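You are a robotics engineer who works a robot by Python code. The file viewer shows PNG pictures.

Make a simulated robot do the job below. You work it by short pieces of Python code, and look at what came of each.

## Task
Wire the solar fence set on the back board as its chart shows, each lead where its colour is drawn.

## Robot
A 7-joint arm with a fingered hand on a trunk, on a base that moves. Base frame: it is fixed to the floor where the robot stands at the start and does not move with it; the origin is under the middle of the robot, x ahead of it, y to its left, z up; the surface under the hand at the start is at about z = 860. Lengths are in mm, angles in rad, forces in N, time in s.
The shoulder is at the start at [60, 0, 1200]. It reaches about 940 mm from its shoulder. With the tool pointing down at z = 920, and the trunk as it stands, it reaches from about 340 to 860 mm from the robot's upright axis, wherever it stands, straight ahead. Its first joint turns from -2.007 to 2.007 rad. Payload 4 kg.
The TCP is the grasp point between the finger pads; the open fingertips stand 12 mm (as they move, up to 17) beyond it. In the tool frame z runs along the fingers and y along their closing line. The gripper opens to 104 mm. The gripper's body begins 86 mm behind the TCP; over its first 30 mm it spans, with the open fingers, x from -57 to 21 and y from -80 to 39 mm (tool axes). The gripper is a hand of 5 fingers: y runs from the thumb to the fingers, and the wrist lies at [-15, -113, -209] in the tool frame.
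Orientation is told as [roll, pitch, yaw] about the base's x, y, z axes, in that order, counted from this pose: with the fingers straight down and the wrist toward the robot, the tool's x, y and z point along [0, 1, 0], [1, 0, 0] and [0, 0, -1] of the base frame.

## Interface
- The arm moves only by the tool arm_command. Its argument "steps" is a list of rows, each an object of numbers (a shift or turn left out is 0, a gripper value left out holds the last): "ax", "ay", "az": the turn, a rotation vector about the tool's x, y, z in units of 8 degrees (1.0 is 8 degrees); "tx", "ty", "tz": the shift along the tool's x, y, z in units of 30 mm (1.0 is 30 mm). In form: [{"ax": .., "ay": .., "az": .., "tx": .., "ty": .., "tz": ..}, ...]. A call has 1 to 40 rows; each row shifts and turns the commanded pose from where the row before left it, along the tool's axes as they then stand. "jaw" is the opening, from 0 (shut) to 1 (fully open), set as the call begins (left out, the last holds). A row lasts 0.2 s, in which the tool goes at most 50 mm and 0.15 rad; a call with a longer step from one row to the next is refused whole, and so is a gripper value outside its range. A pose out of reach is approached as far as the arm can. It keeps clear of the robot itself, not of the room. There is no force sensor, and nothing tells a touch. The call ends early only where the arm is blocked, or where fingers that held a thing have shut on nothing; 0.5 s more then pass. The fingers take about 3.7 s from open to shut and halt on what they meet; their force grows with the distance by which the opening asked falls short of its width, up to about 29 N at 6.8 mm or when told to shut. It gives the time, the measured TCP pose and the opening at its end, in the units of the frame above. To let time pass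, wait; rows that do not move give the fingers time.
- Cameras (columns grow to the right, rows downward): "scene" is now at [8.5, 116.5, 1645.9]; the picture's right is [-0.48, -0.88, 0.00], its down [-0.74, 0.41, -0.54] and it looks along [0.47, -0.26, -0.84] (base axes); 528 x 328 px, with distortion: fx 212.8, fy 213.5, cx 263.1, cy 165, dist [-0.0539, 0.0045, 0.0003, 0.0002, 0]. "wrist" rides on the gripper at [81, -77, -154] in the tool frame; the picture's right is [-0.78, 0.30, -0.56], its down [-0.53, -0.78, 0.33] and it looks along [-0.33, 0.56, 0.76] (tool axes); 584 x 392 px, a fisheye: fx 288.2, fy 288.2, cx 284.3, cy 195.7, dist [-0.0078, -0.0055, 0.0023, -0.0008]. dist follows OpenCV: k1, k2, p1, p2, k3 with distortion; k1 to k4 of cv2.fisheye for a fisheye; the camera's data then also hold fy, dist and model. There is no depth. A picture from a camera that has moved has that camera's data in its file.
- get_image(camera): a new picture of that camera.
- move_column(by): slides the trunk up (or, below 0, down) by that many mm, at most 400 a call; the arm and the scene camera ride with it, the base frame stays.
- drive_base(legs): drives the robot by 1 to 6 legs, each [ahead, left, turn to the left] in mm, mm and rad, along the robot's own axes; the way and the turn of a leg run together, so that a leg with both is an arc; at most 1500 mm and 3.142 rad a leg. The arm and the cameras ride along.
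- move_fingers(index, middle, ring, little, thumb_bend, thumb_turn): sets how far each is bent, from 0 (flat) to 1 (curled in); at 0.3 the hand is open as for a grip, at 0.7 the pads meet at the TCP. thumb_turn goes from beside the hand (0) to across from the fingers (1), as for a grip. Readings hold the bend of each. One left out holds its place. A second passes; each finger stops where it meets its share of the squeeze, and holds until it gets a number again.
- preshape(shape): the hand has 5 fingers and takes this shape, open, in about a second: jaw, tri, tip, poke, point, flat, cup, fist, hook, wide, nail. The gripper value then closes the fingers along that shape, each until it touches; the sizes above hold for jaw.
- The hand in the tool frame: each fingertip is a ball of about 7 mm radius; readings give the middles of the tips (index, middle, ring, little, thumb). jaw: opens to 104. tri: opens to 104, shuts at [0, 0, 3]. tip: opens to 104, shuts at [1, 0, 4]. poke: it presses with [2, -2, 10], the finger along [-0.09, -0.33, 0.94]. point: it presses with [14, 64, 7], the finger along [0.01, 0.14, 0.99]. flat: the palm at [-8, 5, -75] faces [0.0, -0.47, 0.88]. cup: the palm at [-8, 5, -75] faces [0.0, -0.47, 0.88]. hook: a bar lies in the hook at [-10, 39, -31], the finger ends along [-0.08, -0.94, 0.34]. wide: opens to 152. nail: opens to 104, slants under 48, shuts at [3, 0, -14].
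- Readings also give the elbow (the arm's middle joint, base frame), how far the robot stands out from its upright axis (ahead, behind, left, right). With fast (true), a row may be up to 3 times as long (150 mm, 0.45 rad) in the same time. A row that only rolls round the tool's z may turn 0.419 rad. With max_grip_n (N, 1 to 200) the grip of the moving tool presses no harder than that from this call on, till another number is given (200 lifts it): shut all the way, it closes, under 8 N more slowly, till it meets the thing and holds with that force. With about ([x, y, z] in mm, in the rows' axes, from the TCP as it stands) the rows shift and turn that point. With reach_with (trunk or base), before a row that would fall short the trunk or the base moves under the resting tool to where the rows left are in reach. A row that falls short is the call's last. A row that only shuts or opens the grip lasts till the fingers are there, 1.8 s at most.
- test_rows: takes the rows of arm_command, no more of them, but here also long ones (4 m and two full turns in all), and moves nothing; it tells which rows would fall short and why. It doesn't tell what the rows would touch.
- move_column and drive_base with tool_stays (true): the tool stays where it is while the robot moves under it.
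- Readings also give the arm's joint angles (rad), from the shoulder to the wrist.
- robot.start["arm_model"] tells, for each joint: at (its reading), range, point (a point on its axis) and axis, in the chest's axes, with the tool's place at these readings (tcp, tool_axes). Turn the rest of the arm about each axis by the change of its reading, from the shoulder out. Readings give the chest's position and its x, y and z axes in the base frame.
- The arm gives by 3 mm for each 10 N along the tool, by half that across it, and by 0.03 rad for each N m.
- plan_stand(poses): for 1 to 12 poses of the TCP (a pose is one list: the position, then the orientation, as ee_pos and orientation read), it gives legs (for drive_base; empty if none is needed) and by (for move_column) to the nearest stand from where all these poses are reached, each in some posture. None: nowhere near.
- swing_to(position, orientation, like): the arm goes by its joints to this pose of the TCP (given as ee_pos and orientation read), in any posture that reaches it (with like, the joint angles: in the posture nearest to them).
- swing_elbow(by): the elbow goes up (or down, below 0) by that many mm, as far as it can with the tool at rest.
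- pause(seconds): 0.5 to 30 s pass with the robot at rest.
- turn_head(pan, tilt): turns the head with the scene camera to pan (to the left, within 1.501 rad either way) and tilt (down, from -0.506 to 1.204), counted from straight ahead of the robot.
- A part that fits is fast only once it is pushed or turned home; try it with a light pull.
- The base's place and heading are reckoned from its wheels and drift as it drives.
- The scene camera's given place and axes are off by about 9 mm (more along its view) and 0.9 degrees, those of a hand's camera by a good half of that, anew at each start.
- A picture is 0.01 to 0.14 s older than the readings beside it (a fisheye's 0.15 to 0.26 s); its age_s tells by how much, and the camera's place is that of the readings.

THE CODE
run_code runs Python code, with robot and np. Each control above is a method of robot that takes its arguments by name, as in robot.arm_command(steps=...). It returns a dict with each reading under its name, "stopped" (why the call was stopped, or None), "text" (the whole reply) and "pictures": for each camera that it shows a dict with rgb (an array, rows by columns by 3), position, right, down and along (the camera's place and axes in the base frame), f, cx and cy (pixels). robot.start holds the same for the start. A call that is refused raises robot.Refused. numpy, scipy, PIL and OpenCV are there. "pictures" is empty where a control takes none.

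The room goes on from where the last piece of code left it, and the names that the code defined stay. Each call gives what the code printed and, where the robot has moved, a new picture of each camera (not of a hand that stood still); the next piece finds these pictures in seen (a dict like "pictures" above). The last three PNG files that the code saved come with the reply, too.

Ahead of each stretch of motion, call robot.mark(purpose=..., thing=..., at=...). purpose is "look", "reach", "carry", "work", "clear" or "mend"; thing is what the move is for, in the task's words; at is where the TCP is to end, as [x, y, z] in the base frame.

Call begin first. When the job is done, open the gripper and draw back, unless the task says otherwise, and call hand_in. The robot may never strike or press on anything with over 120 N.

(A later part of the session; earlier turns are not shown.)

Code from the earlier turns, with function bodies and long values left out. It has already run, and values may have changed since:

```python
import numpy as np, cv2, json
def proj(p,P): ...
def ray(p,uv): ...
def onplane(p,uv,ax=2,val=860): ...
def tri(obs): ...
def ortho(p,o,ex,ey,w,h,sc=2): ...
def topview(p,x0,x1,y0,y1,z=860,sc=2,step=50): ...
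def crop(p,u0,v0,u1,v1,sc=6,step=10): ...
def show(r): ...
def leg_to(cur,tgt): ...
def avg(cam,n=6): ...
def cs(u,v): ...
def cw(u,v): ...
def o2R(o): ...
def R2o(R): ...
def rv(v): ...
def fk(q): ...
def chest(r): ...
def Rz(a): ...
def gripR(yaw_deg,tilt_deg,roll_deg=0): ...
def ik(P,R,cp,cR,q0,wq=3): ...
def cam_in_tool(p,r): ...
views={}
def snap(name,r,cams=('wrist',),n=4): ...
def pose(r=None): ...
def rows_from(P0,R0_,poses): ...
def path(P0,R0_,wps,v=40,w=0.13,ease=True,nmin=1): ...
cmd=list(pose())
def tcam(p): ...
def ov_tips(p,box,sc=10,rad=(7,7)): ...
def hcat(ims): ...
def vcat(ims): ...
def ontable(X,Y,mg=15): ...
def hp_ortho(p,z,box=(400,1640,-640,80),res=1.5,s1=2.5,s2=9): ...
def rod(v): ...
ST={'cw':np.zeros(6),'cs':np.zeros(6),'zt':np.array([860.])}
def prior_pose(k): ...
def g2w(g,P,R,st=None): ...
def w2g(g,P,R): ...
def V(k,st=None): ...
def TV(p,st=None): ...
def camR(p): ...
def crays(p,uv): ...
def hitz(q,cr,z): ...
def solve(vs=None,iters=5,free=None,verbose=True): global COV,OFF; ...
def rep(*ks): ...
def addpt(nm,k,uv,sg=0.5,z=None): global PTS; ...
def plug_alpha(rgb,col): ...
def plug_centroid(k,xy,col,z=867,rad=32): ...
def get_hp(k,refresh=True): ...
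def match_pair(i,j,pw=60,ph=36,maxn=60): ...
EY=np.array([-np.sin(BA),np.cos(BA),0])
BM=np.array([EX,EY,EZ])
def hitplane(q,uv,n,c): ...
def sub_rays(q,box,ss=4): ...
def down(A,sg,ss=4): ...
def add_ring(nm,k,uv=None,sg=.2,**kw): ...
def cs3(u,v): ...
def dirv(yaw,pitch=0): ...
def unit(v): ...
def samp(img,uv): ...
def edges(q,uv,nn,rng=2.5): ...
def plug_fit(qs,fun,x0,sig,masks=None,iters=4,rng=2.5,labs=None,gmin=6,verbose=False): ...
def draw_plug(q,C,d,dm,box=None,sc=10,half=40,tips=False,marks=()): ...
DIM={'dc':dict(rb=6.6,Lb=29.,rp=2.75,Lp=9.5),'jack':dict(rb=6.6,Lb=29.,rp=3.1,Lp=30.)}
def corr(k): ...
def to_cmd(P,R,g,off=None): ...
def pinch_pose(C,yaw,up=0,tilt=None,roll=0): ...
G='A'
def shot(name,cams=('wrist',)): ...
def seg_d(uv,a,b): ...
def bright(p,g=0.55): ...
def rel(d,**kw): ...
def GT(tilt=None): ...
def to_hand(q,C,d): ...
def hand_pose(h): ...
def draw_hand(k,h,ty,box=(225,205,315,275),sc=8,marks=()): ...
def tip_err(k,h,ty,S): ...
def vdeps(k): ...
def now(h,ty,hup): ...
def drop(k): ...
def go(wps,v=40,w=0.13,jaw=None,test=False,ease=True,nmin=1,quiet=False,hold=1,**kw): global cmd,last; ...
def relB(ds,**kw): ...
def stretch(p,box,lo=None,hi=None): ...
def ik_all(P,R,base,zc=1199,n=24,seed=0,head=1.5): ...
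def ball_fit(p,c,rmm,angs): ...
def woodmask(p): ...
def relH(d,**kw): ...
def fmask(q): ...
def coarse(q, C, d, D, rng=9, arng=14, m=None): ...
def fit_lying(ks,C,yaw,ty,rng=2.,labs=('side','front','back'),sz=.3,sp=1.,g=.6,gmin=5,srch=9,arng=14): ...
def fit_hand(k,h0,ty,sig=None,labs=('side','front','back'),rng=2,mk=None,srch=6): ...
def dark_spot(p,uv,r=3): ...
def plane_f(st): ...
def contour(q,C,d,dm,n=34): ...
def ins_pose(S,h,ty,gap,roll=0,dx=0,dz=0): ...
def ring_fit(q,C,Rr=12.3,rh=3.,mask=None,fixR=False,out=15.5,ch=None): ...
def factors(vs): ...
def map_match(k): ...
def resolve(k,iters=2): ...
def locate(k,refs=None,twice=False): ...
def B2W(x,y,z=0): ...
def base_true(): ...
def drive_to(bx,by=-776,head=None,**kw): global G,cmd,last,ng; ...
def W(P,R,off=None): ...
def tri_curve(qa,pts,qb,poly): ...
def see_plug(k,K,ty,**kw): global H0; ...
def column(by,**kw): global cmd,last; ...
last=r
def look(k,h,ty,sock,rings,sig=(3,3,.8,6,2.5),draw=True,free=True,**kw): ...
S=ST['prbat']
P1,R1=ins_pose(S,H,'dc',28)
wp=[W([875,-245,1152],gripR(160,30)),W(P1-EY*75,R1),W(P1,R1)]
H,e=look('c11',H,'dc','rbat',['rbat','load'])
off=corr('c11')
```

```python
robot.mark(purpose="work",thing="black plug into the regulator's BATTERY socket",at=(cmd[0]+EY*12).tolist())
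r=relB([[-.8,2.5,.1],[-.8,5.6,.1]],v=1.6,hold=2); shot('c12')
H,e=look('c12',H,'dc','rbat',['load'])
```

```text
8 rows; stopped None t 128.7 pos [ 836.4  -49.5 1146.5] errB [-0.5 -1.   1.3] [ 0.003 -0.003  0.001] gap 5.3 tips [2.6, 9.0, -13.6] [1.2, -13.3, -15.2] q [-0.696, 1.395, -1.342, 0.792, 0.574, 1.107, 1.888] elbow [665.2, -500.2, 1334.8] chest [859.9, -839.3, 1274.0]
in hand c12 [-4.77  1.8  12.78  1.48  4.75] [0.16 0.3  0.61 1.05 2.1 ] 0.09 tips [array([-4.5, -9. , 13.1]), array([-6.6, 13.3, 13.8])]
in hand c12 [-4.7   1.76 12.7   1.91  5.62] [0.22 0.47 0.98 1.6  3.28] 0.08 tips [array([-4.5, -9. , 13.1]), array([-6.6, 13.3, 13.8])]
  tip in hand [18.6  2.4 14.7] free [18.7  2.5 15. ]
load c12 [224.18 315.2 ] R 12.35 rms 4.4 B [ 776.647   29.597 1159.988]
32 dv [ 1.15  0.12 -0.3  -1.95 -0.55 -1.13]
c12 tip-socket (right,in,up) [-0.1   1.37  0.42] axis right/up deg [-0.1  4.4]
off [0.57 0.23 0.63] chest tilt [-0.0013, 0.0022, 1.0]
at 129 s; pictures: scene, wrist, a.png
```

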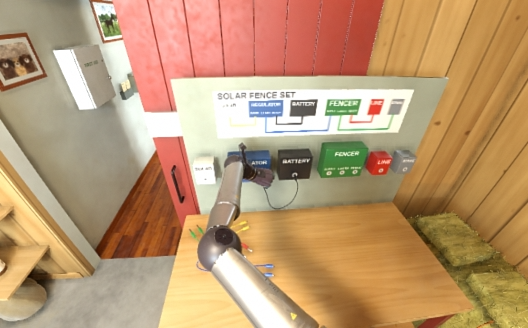

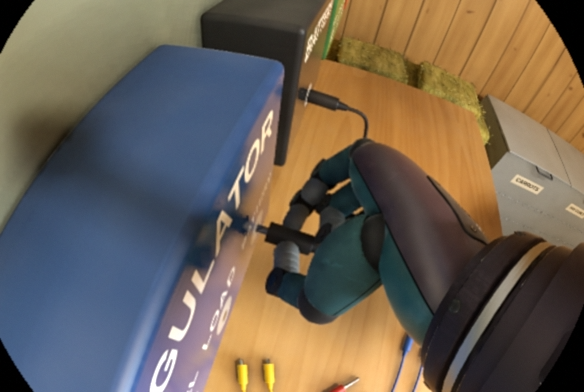

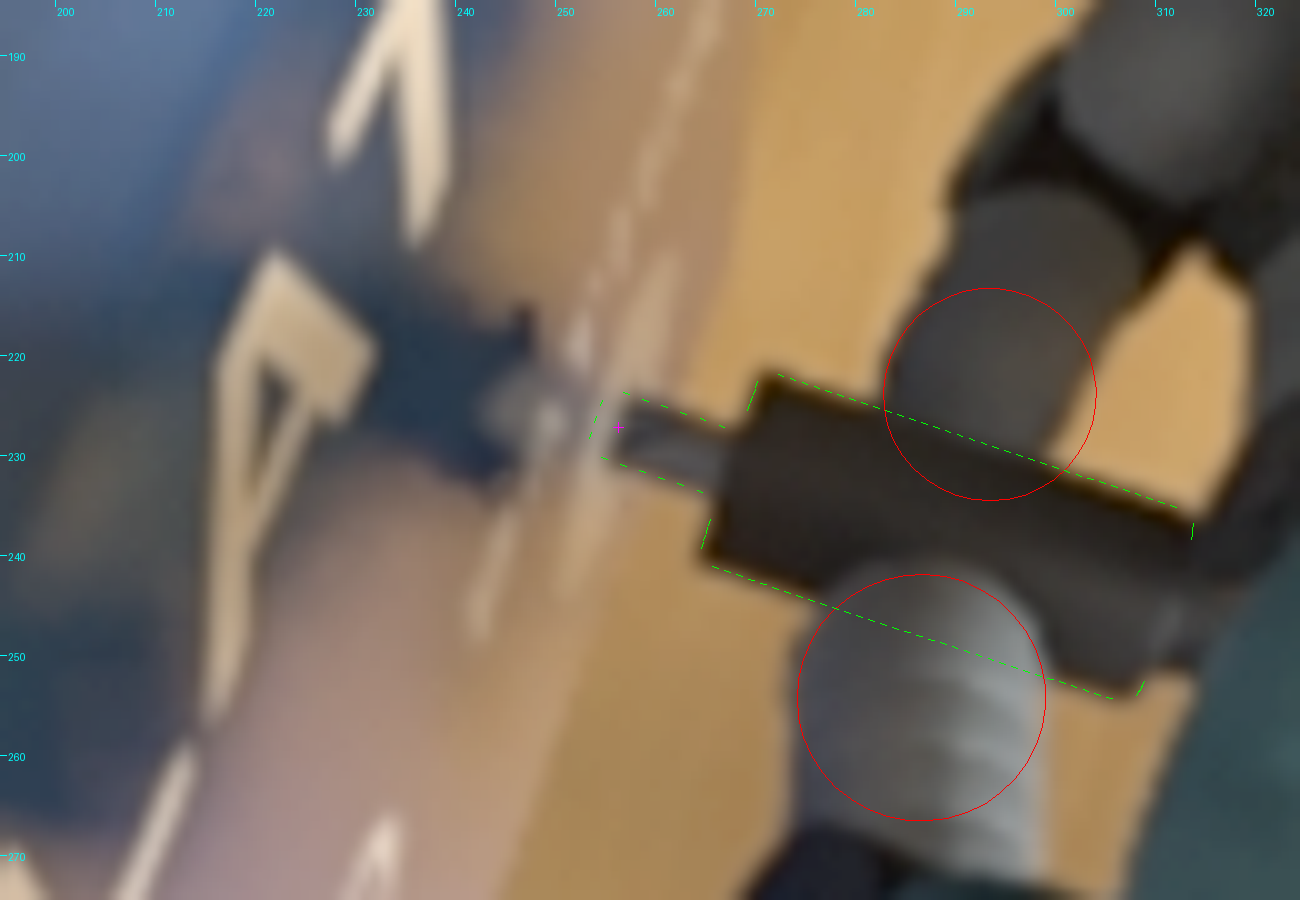

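```python
r=relB([[0,5,0]],v=1.6,ease=False,hold=2); shot('c13')
H,e=look('c13',H,'dc','rbat',[],free=False,srch=3)
if e[1]>3.2:
    r=relB([[0,8.2-e[1]+2.8,0]],v=1.6,ease=False,hold=2); shot('c14')
    H,e=look('c14',H,'dc','rbat',[],free=False,mk=lambda uv,lab,sa:sa<9,srch=0,rng=3,sig=(3,2,.5,3,1.5))
```

```text
6 rows; stopped None t 130.0 pos [ 835.9  -46.9 1146.1] errB [-1.2 -3.4  0.9] [ 0.001 -0.003  0.001] gap 5.7 tips [2.6, 9.0, -13.6] [0.3, -13.0, -15.0] q [-0.679, 1.398, -1.34, 0.766, 0.574, 1.117, 1.895] elbow [667.7, -499.0, 1333.0] chest [859.9, -840.9, 1274.1]
in hand c13 [-6.07  1.85 12.74  1.6   4.47] [0.16 0.28 0.58 1.   1.98] 0.09 tips [array([-4.5, -9. , 13.1]), array([-7.2, 13. , 13.1])]
34 dv [ 1.05  0.19 -0.48  0.33  0.04 -1.56]
c13 tip-socket (right,in,up) [-0.03  2.51  0.44] axis right/up deg [-0.2  4.1]
off [ 0.62 -2.39  0.79] chest tilt [-0.0015, 0.0013, 1.0]
at 130 s; pictures: scene, wrist, a.png
```

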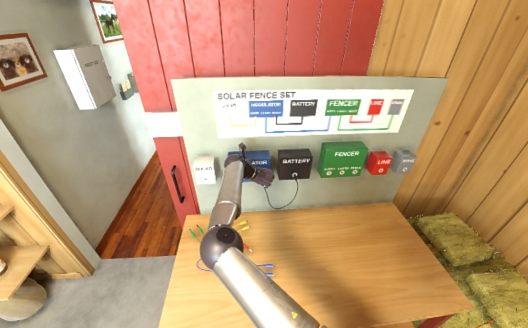

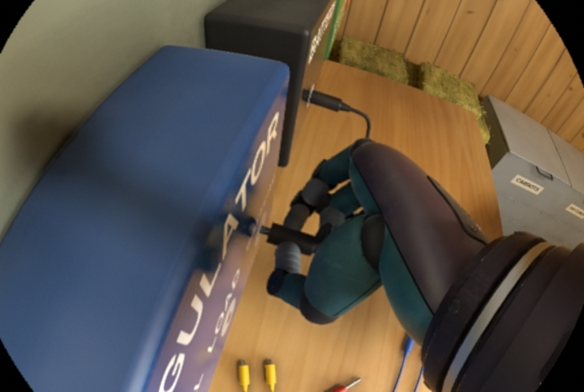

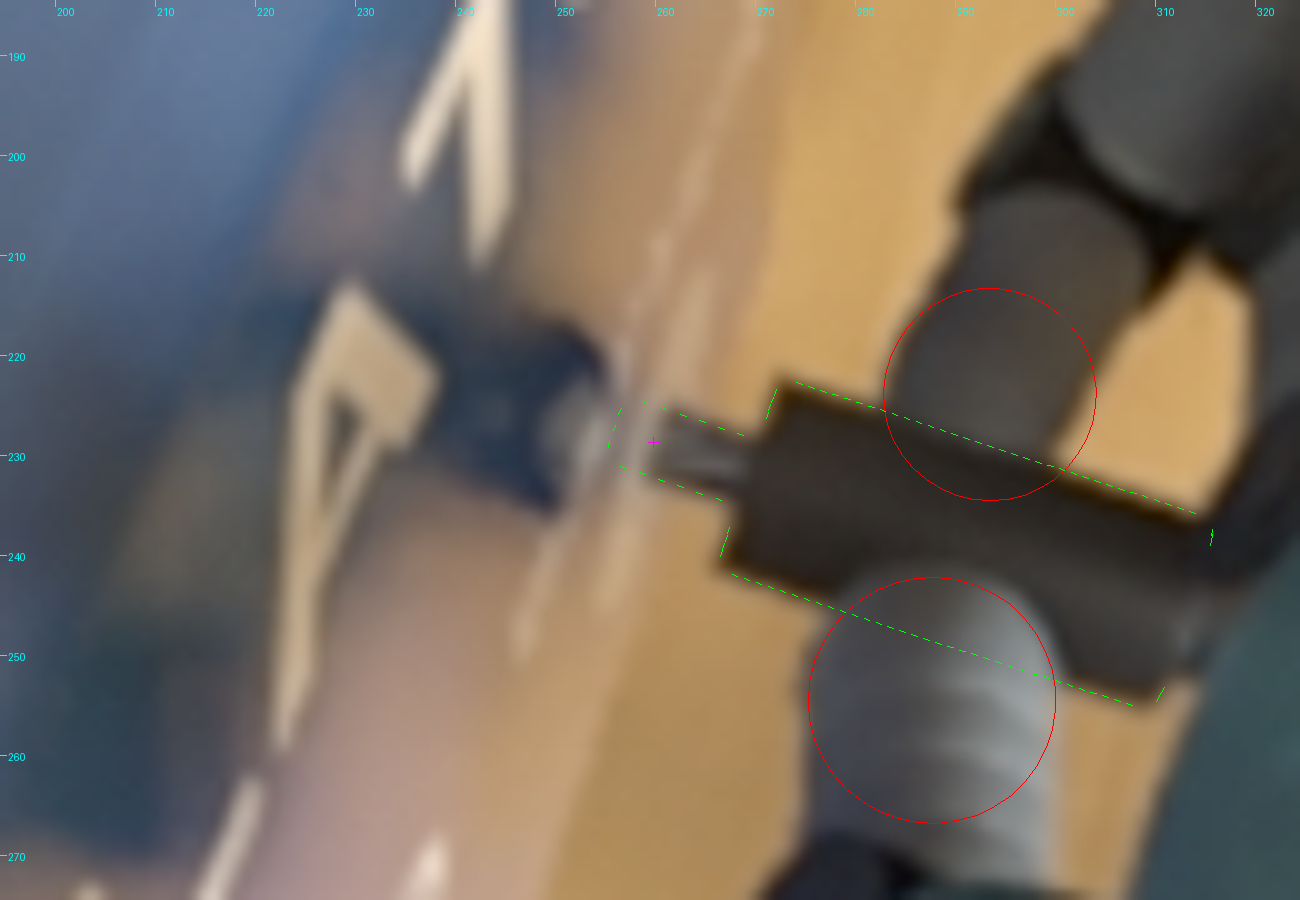

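```python
r=relB([[0,3.5,0]],v=1.4,ease=False,hold=2); shot('c14')
H,e=look('c14',H,'dc','rbat',[],free=False,srch=3)
if e[1]>4:
    r=relB([[0,8.2-e[1]+3.0,0]],v=1.6,ease=False,hold=2); shot('c15')
    H,e=look('c15',H,'dc','rbat',[],free=False,mk=lambda uv,lab,sa:sa<9,srch=0,rng=3,sig=(3,2,.5,3,1.5))
```

```text
5 rows; stopped None t 131.1 pos [ 836.6  -44.5 1146.1] errB [-0.7 -4.5  0.9] [ 0.001 -0.003 -0.001] gap 5.7 tips [3.2, 9.6, -12.8] [0.7, -11.6, -14.8] q [-0.667, 1.403, -1.339, 0.744, 0.572, 1.126, 1.901] elbow [669.5, -496.2, 1329.8] chest [858.7, -841.0, 1273.6]
in hand c14 [-6.59  1.62 12.78  1.78  4.42] [0.23 0.34 0.68 1.11 2.24] 0.08 tips [array([-3.6, -9.6, 12.7]), array([-6.8, 11.6, 13.2])]
35 dv [ 0.15  0.01  0.09 -0.07  0.68  0.41]
c14 tip-socket (right,in,up) [-0.09  3.77  0.77] axis right/up deg [-0.4  4.1]
off [ 0.43 -4.09  1.1 ] chest tilt [-0.0016, 0.0004, 1.0]
at 131 s; pictures: scene, wrist, a.png
```

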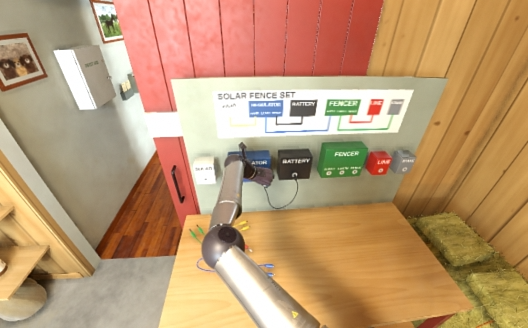

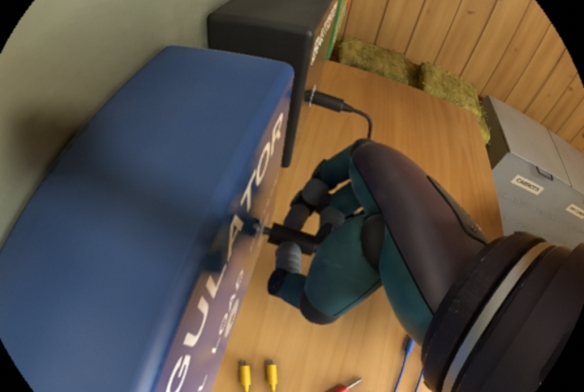

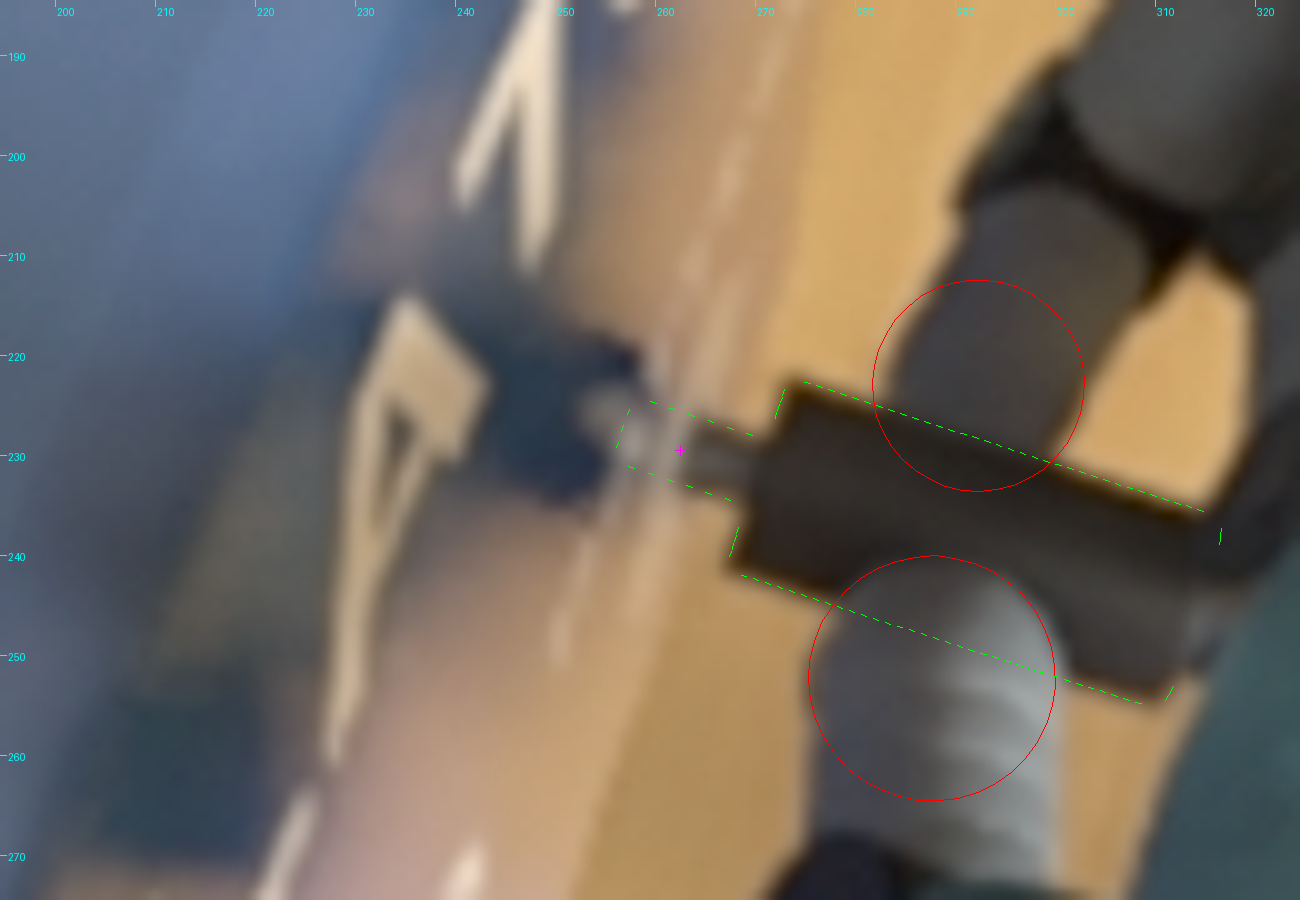

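```python
r=relB([[0,2.5,0]],v=1.2,ease=False,hold=2); shot('c15')
H,e=look('c15',H,'dc','rbat',[],free=False,srch=3)
```

```text
5 rows; stopped None t 132.2 pos [ 838.   -42.1 1146.2] errB [ 0.6 -4.5  1. ] [ 0.003 -0.003  0.001] gap 5.9 tips [3.2, 9.6, -12.8] [0.7, -12.8, -16.2] q [-0.66, 1.405, -1.339, 0.728, 0.572, 1.129, 1.904] elbow [675.7, -495.2, 1332.4] chest [858.7, -841.0, 1273.6]
in hand c15 [-6.68  1.52 12.67  2.45  4.59] [0.23 0.34 0.69 1.12 2.26] 0.1 tips [array([-3.6, -9.6, 12.7]), array([-7.5, 12.8, 14.4])]
32 dv [ 0.48 -0.4   0.01  0.22  0.86 -0.31]
c15 tip-socket (right,in,up) [-0.2   5.79  0.88] axis right/up deg [-1.1  4.3]
off [ 0.45 -4.43  1.24] chest tilt [-0.0016, 0.0004, 1.0]
at 132 s; pictures: scene, wrist, a.png
```

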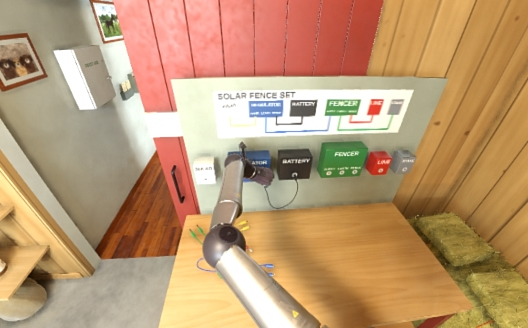

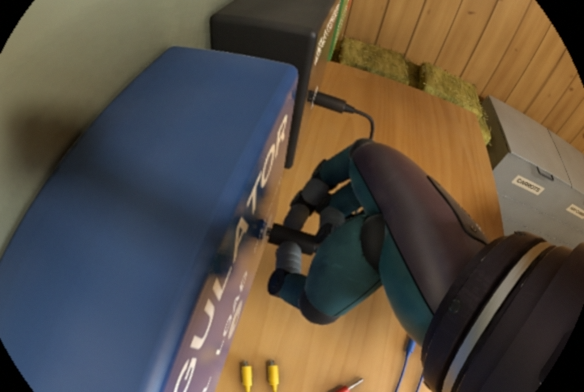

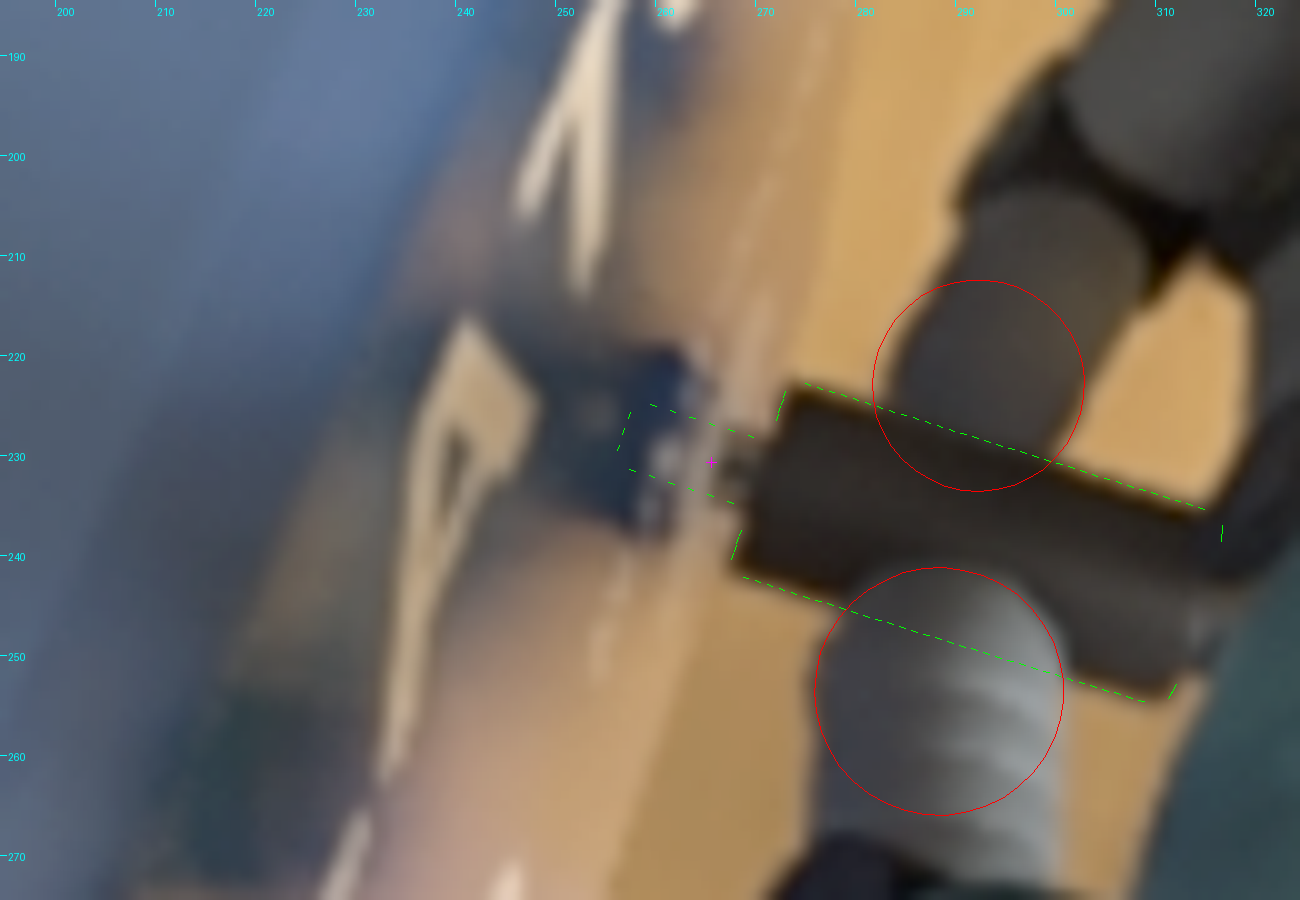

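```python
r=relB([[0,4.6,0]],v=1.4,ease=False,hold=2); shot('c16')
H,e=look('c16',H,'dc','rbat',[],free=False,srch=0,rng=2.5)
```

```text
6 rows; stopped None t 133.5 pos [ 837.2  -39.3 1147.5] errB [-0.4 -6.3  2.3] [ 0.003 -0.003  0.001] gap 6.1 tips [3.2, 9.6, -12.8] [0.7, -12.8, -16.2] q [-0.646, 1.408, -1.337, 0.703, 0.571, 1.14, 1.909] elbow [678.3, -493.0, 1329.9] chest [858.5, -842.0, 1273.5]
in hand c16 [-6.83  1.49 12.65  2.31  4.58] [0.23 0.33 0.68 1.1  2.24] 0.07 tips [array([-3.6, -9.6, 12.7]), array([-7.5, 12.8, 14.4])]
32 dv [-0.   -0.97 -0.25 -0.98  0.84 -0.18]
c16 tip-socket (right,in,up) [-0.16  7.91  1.01] axis right/up deg [-1.   4.3]
off [ 0.12 -6.77  1.39] chest tilt [-0.0019, -0.0003, 1.0]
at 134 s; pictures: scene, wrist, a.png
```

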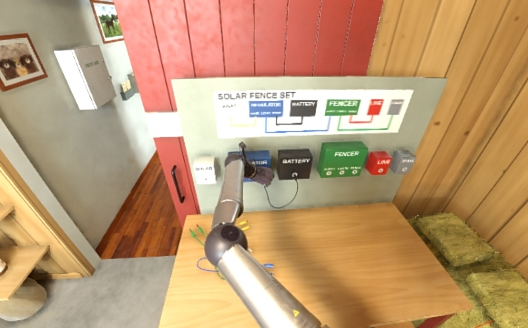

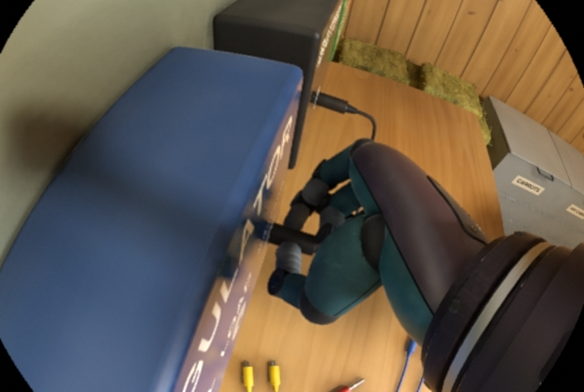

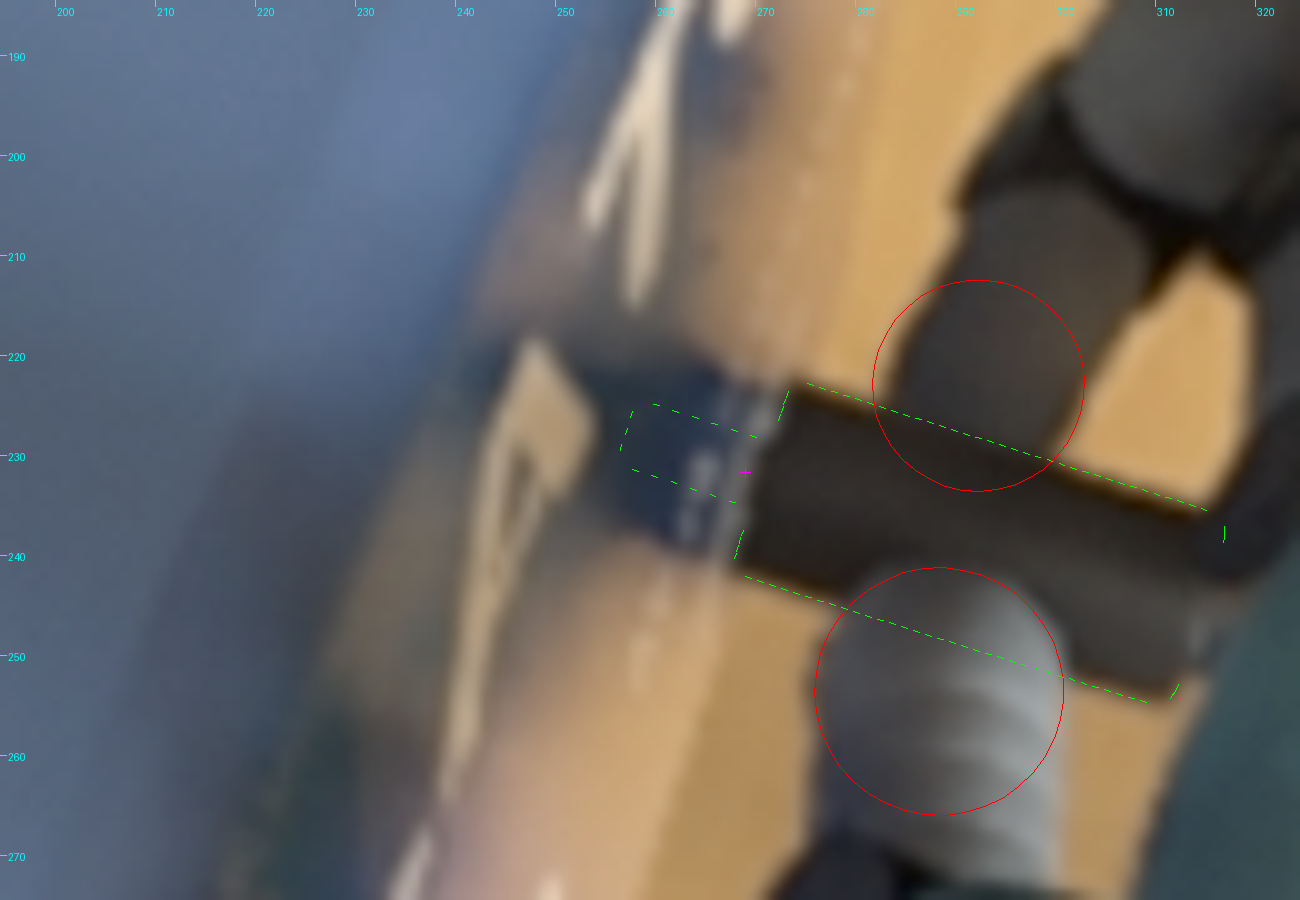

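```python
r=relB([[0,2.0,0]],v=1.2,ease=False,hold=2); shot('c17')
H,e=look('c17',H,'dc','rbat',[],free=False,srch=0,rng=2.)
```

```text
4 rows; stopped None t 134.4 pos [ 837.5  -38.9 1146.9] errB [-0.2 -7.9  1.7] [ 0.003 -0.003 -0.001] gap 6.1 tips [3.2, 9.6, -12.8] [-0.1, -12.4, -15.7] q [-0.639, 1.41, -1.337, 0.693, 0.571, 1.147, 1.913] elbow [683.2, -490.3, 1329.0] chest [858.5, -842.4, 1273.6]
in hand c17 [-7.37  1.24 12.5   3.27  4.48] [0.23 0.34 0.7  1.12 2.26] 0.1 tips [array([-3.6, -9.6, 12.7]), array([-7.9, 12.4, 13.5])]
32 dv [ 0.4  -0.87 -0.13 -0.49  1.01 -0.65]
c17 tip-socket (right,in,up) [0.11 8.3  1.39] axis right/up deg [-1.8  4.1]
off [ 0.44 -7.77  1.95] chest tilt [-0.0019, -0.0006, 1.0]
at 134 s; pictures: scene, wrist, a.png
```

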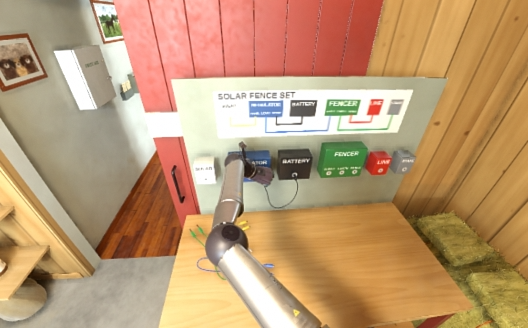

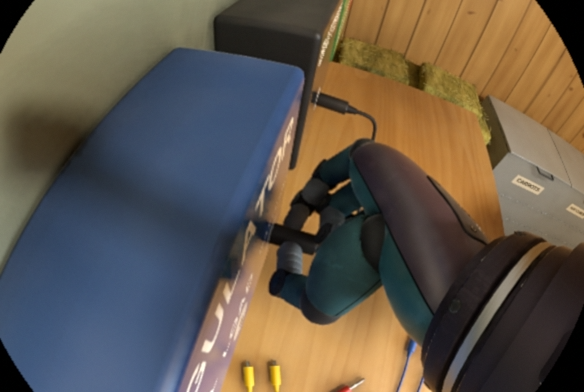

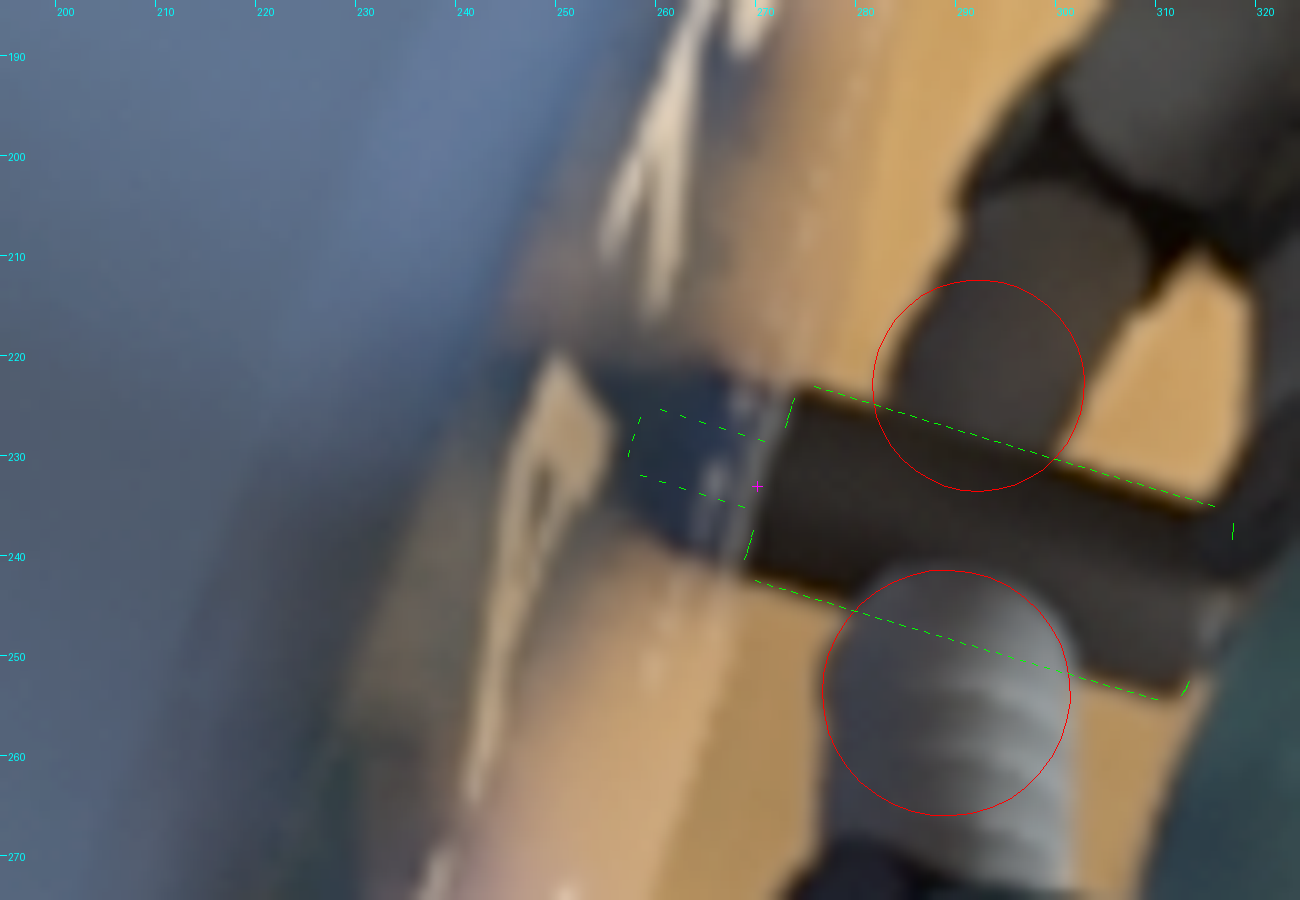

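```python
r=relB([[0,-10.8,0]],v=2.8,ease=False,hold=2); shot('c18')
H,e=look('c18',H+[1.8,0,0,0,0],'dc','rbat',[],free=False,srch=0,rng=2.5)
```

```text
6 rows; stopped None t 135.7 pos [ 837.6  -41.1 1146.9] errB [0.1 0.7 1.7] [ 0.003 -0.005  0.003] gap 5.9 tips [2.4, 9.5, -12.9] [1.6, -13.1, -14.8] q [-0.665, 1.4, -1.335, 0.74, 0.567, 1.122, 1.901] elbow [668.9, -494.8, 1331.9] chest [858.1, -838.2, 1273.6]
in hand c18 [-6.    1.59 12.81  2.63  4.06] [0.16 0.31 0.63 1.01 2.01] 0.13 tips [array([-4.4, -9.5, 12.4]), array([-6. , 13.1, 13.6])]
32 dv [-0.42  0.34 -0.61  0.66  2.43 -0.29]
c18 tip-socket (right,in,up) [0.03 8.18 1.03] axis right/up deg [-1.4  3.8]
off [0.49 1.5  1.44] chest tilt [-0.0016, 0.0021, 1.0]
at 136 s; pictures: scene, wrist, a.png
```

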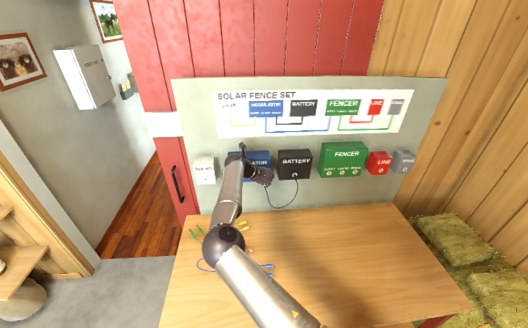

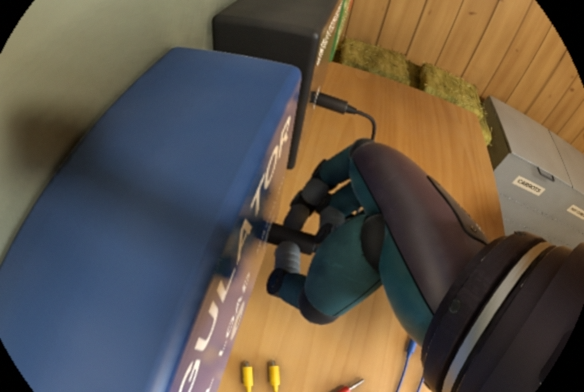

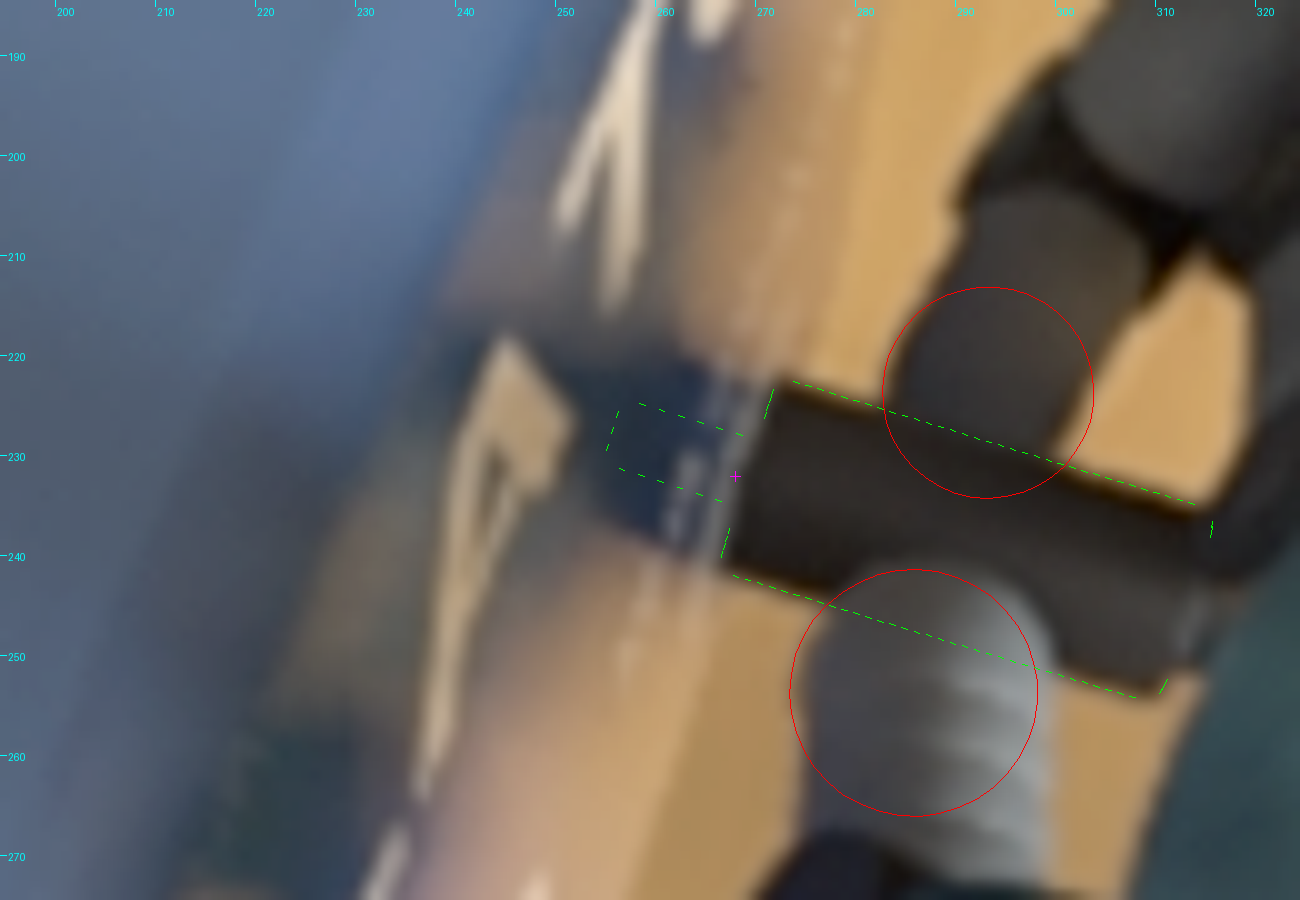

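```python
r=relB([[0,-2.0,-.3]],ease=False,hold=2); shot('c19')
H,e=look('c19',H,'dc','rbat',[],free=False,srch=0,rng=2.5,draw=False)
if e[1]>7.6:
    robot.mark(purpose="clear",thing="black plug in the regulator",at=(cmd[0]+BM.T@[-30,-90,40]).tolist())
    r=relB([[0,0,0]],jaw=0.0,max_grip_n=1.5,hold=1); print(r['bend'],r['fingertips'][1]); shot('c20')
    r=relB([[0,-1,2],[0,-2,4]],v=2,ease=False,jaw=0.22,hold=2); print(r['bend'],r['fingertips'][1]); shot('c21')
    hcat([crop(bright(views[k]),240,185,345,290,7) for k in('c20','c21')]).save('b.png')
```

```text
3 rows; stopped None t 136.6 pos [ 838.   -41.7 1146.9] errB [0.5 2.1 2. ] [ 0.001 -0.003  0.003] gap 5.4 tips [2.4, 9.5, -12.9] [1.6, -13.1, -14.8] q [-0.672, 1.396, -1.335, 0.754, 0.567, 1.117, 1.897] elbow [669.4, -497.2, 1334.9] chest [859.0, -838.7, 1273.3]
in hand c19 [-5.14  1.71 12.75  1.13  4.17] [0.16 0.28 0.57 1.02 2.02] 0.08 tips [array([-4.4, -9.5, 12.4]), array([-6. , 13.1, 13.6])]
32 dv [-0.12 -0.02 -0.13  0.03 -0.41  0.24]
c19 tip-socket (right,in,up) [0.23 7.97 0.61] axis right/up deg [0.1 3.8]
off [0.2  2.44 1.38] chest tilt [-0.0014, 0.0031, 1.0]
2 rows; stopped None t 137.6 pos [ 838.6  -42.8 1147.5] errB [1.2 1.1 2.6] [ 0.001 -0.003  0.001] gap 6.4 tips [4.2, 9.8, -13.4] [1.6, -13.1, -14.8] q [-0.672, 1.396, -1.335, 0.754, 0.565, 1.119, 1.899] elbow [670.6, -498.3, 1335.3] chest [860.5, -838.8, 1273.1]
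[0.74, 1.0, 1.0, 1.0, 0.5, 1.0] [-8.0, -2.9, -57.5]
5 rows; stopped None t 139.1 pos [ 837.6  -46.3 1150.2] errB [ 0.5 -0.5  1.3] [ 0.001 -0.003  0.001] gap 23.0 tips [3.0, 18.7, -13.9] [2.1, -18.8, -14.7] q [-0.682, 1.389, -1.335, 0.773, 0.565, 1.115, 1.892] elbow [666.4, -501.5, 1335.4] chest [860.3, -839.2, 1273.0]
[0.72, 0.93, 0.96, 0.96, 0.5, 1.0] [-7.7, -3.1, -46.2]
at 139 s; pictures: scene, wrist, b.png
```

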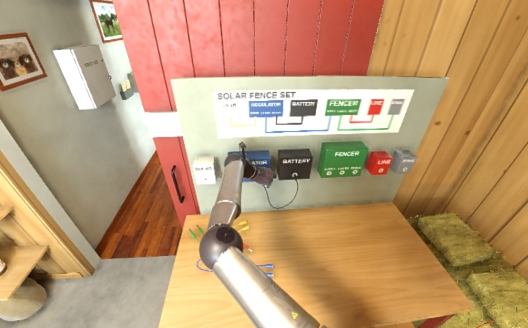

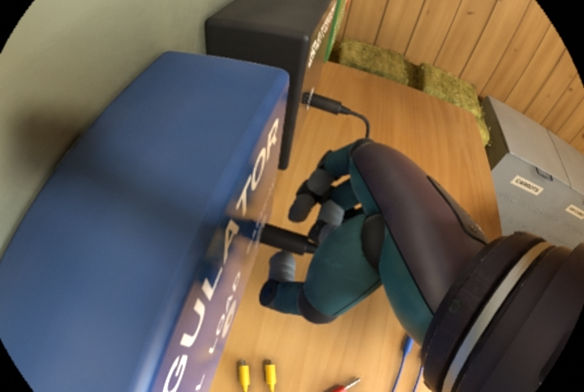

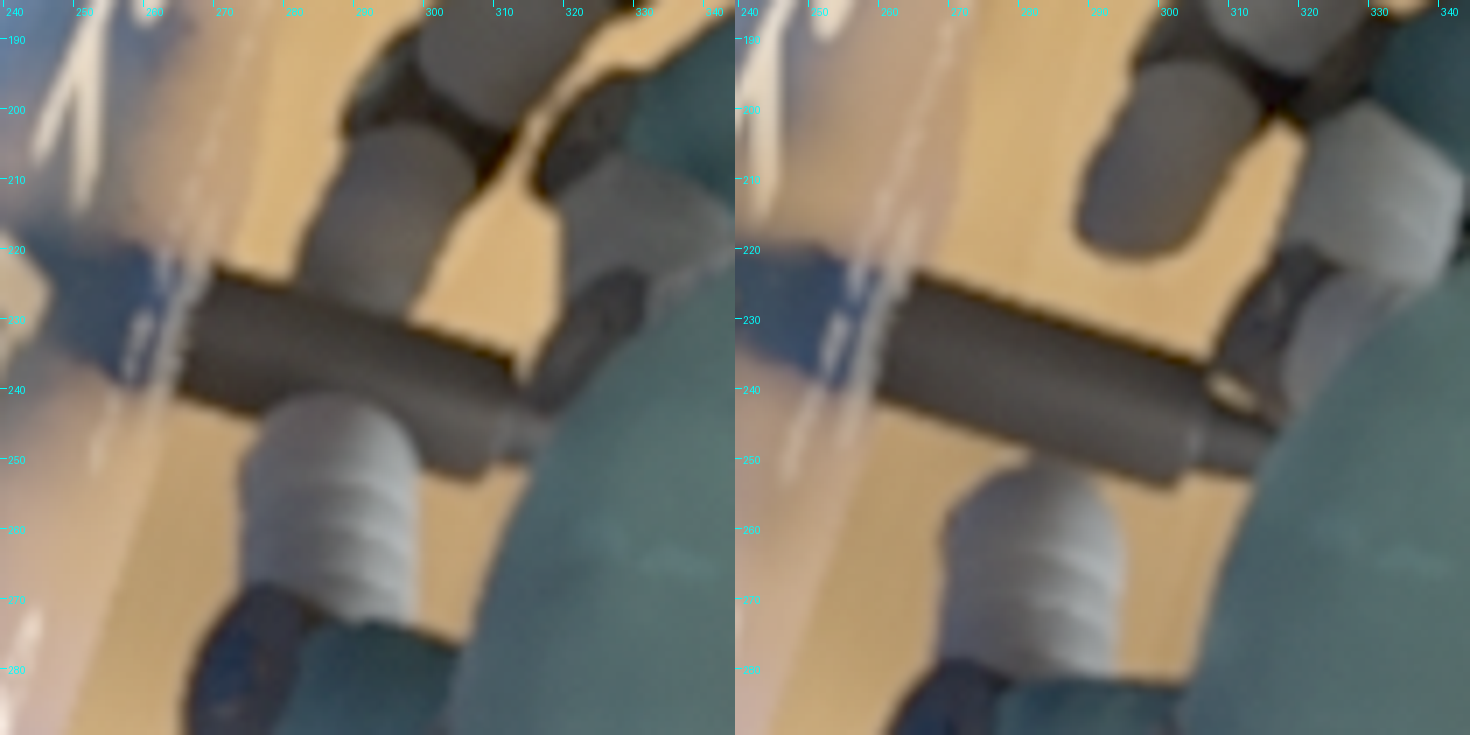

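```python
TILT=28
P,R=g2w(G,*cmd)
r=go([W(P+B2W(0,-8,22),R),W(P+B2W(-5,-110,30),R)],v=28,hold=1); shot('c22',('wrist','scene')); locate('c22')
q=V('c22'); hcat([draw_plug(bright(q,.7),ST['p'+n]-EY*(14.5+.7),EY,DIM['dc'],sc=10,half=38) for n in('rbat','bat')]).save('a.png')
for bx,zc in[(700,1274),(640,1274),(600,1274)]:
    b=B2W(bx,-778); print(bx,zc)
    for a in ik_all(*pinch_pose([815,-335,868],-15),b[:2],zc,n=14): print('  ',a)
```

```text
8 rows; stopped None t 141.0 pos [ 825.3 -156.3 1180.9] errB [ 1.2 -1.1  2. ] [ 0.003 -0.003  0.001] gap 22.6 tips [3.0, 18.7, -13.9] [2.1, -18.8, -14.7] q [-1.035, 1.239, -1.389, 1.332, 0.548, 0.951, 1.768] elbow [595.7, -593.2, 1385.1] chest [858.7, -838.9, 1272.7]
c22 36 dv [0.25 2.51 0.16 1.11 1.52 1.46] g [-0.05  0.47 -0.14]
700 1274
   (array([-0.4 ,  1.94, -1.42,  0.92,  1.16,  1.73,  2.97]), 0.03, array([ 540., -459., 1148.]))
   (array([ 0.33,  1.57,  0.51,  0.92, -0.83,  1.59, -2.51]), 0.42, array([ 784., -446., 1276.]))
   (array([-0.37,  1.83, -1.2 ,  0.92, -2.2 , -1.63, -0.11]), 0.38, array([ 546., -445., 1184.]))
   (array([ 0.38,  1.6 ,  0.62,  0.92,  2.19, -1.63,  0.67]), 0.38, array([ 799., -453., 1265.]))
640 1274
   (array([-0.27,  1.95, -1.46,  0.87,  1.14,  1.69,  2.91]), 0.09, array([ 521., -445., 1144.]))
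   (array([ 0.43,  1.59,  0.53,  0.87, -0.93,  1.61, -2.6 ]), 0.4, array([ 755., -457., 1267.]))
   (array([-0.26,  1.87, -1.28,  0.87, -2.18, -1.62, -0.19]), 0.39, array([ 525., -435., 1172.]))
   (array([ 0.45,  1.6 ,  0.58,  0.87,  2.17, -1.62,  0.56]), 0.38, array([ 760., -460., 1264.]))
600 1274
   (array([-0.18,  1.96, -1.49,  0.81,  1.13,  1.68,  2.88]), 0.12, array([ 512., -438., 1143.]))
   (array([ 0.49,  1.62,  0.55,  0.81, -0.99,  1.63, -2.67]), 0.33, array([ 732., -465., 1259.]))
   (array([-0.17,  1.89, -1.33,  0.81, -2.16, -1.62, -0.22]), 0.39, array([ 515., -430., 1164.]))
   (array([ 0.49,  1.61,  0.55,  0.81,  2.15, -1.62,  0.47]), 0.38, array([ 732., -464., 1259.]))
at 141 s; pictures: scene, wrist, a.png
```

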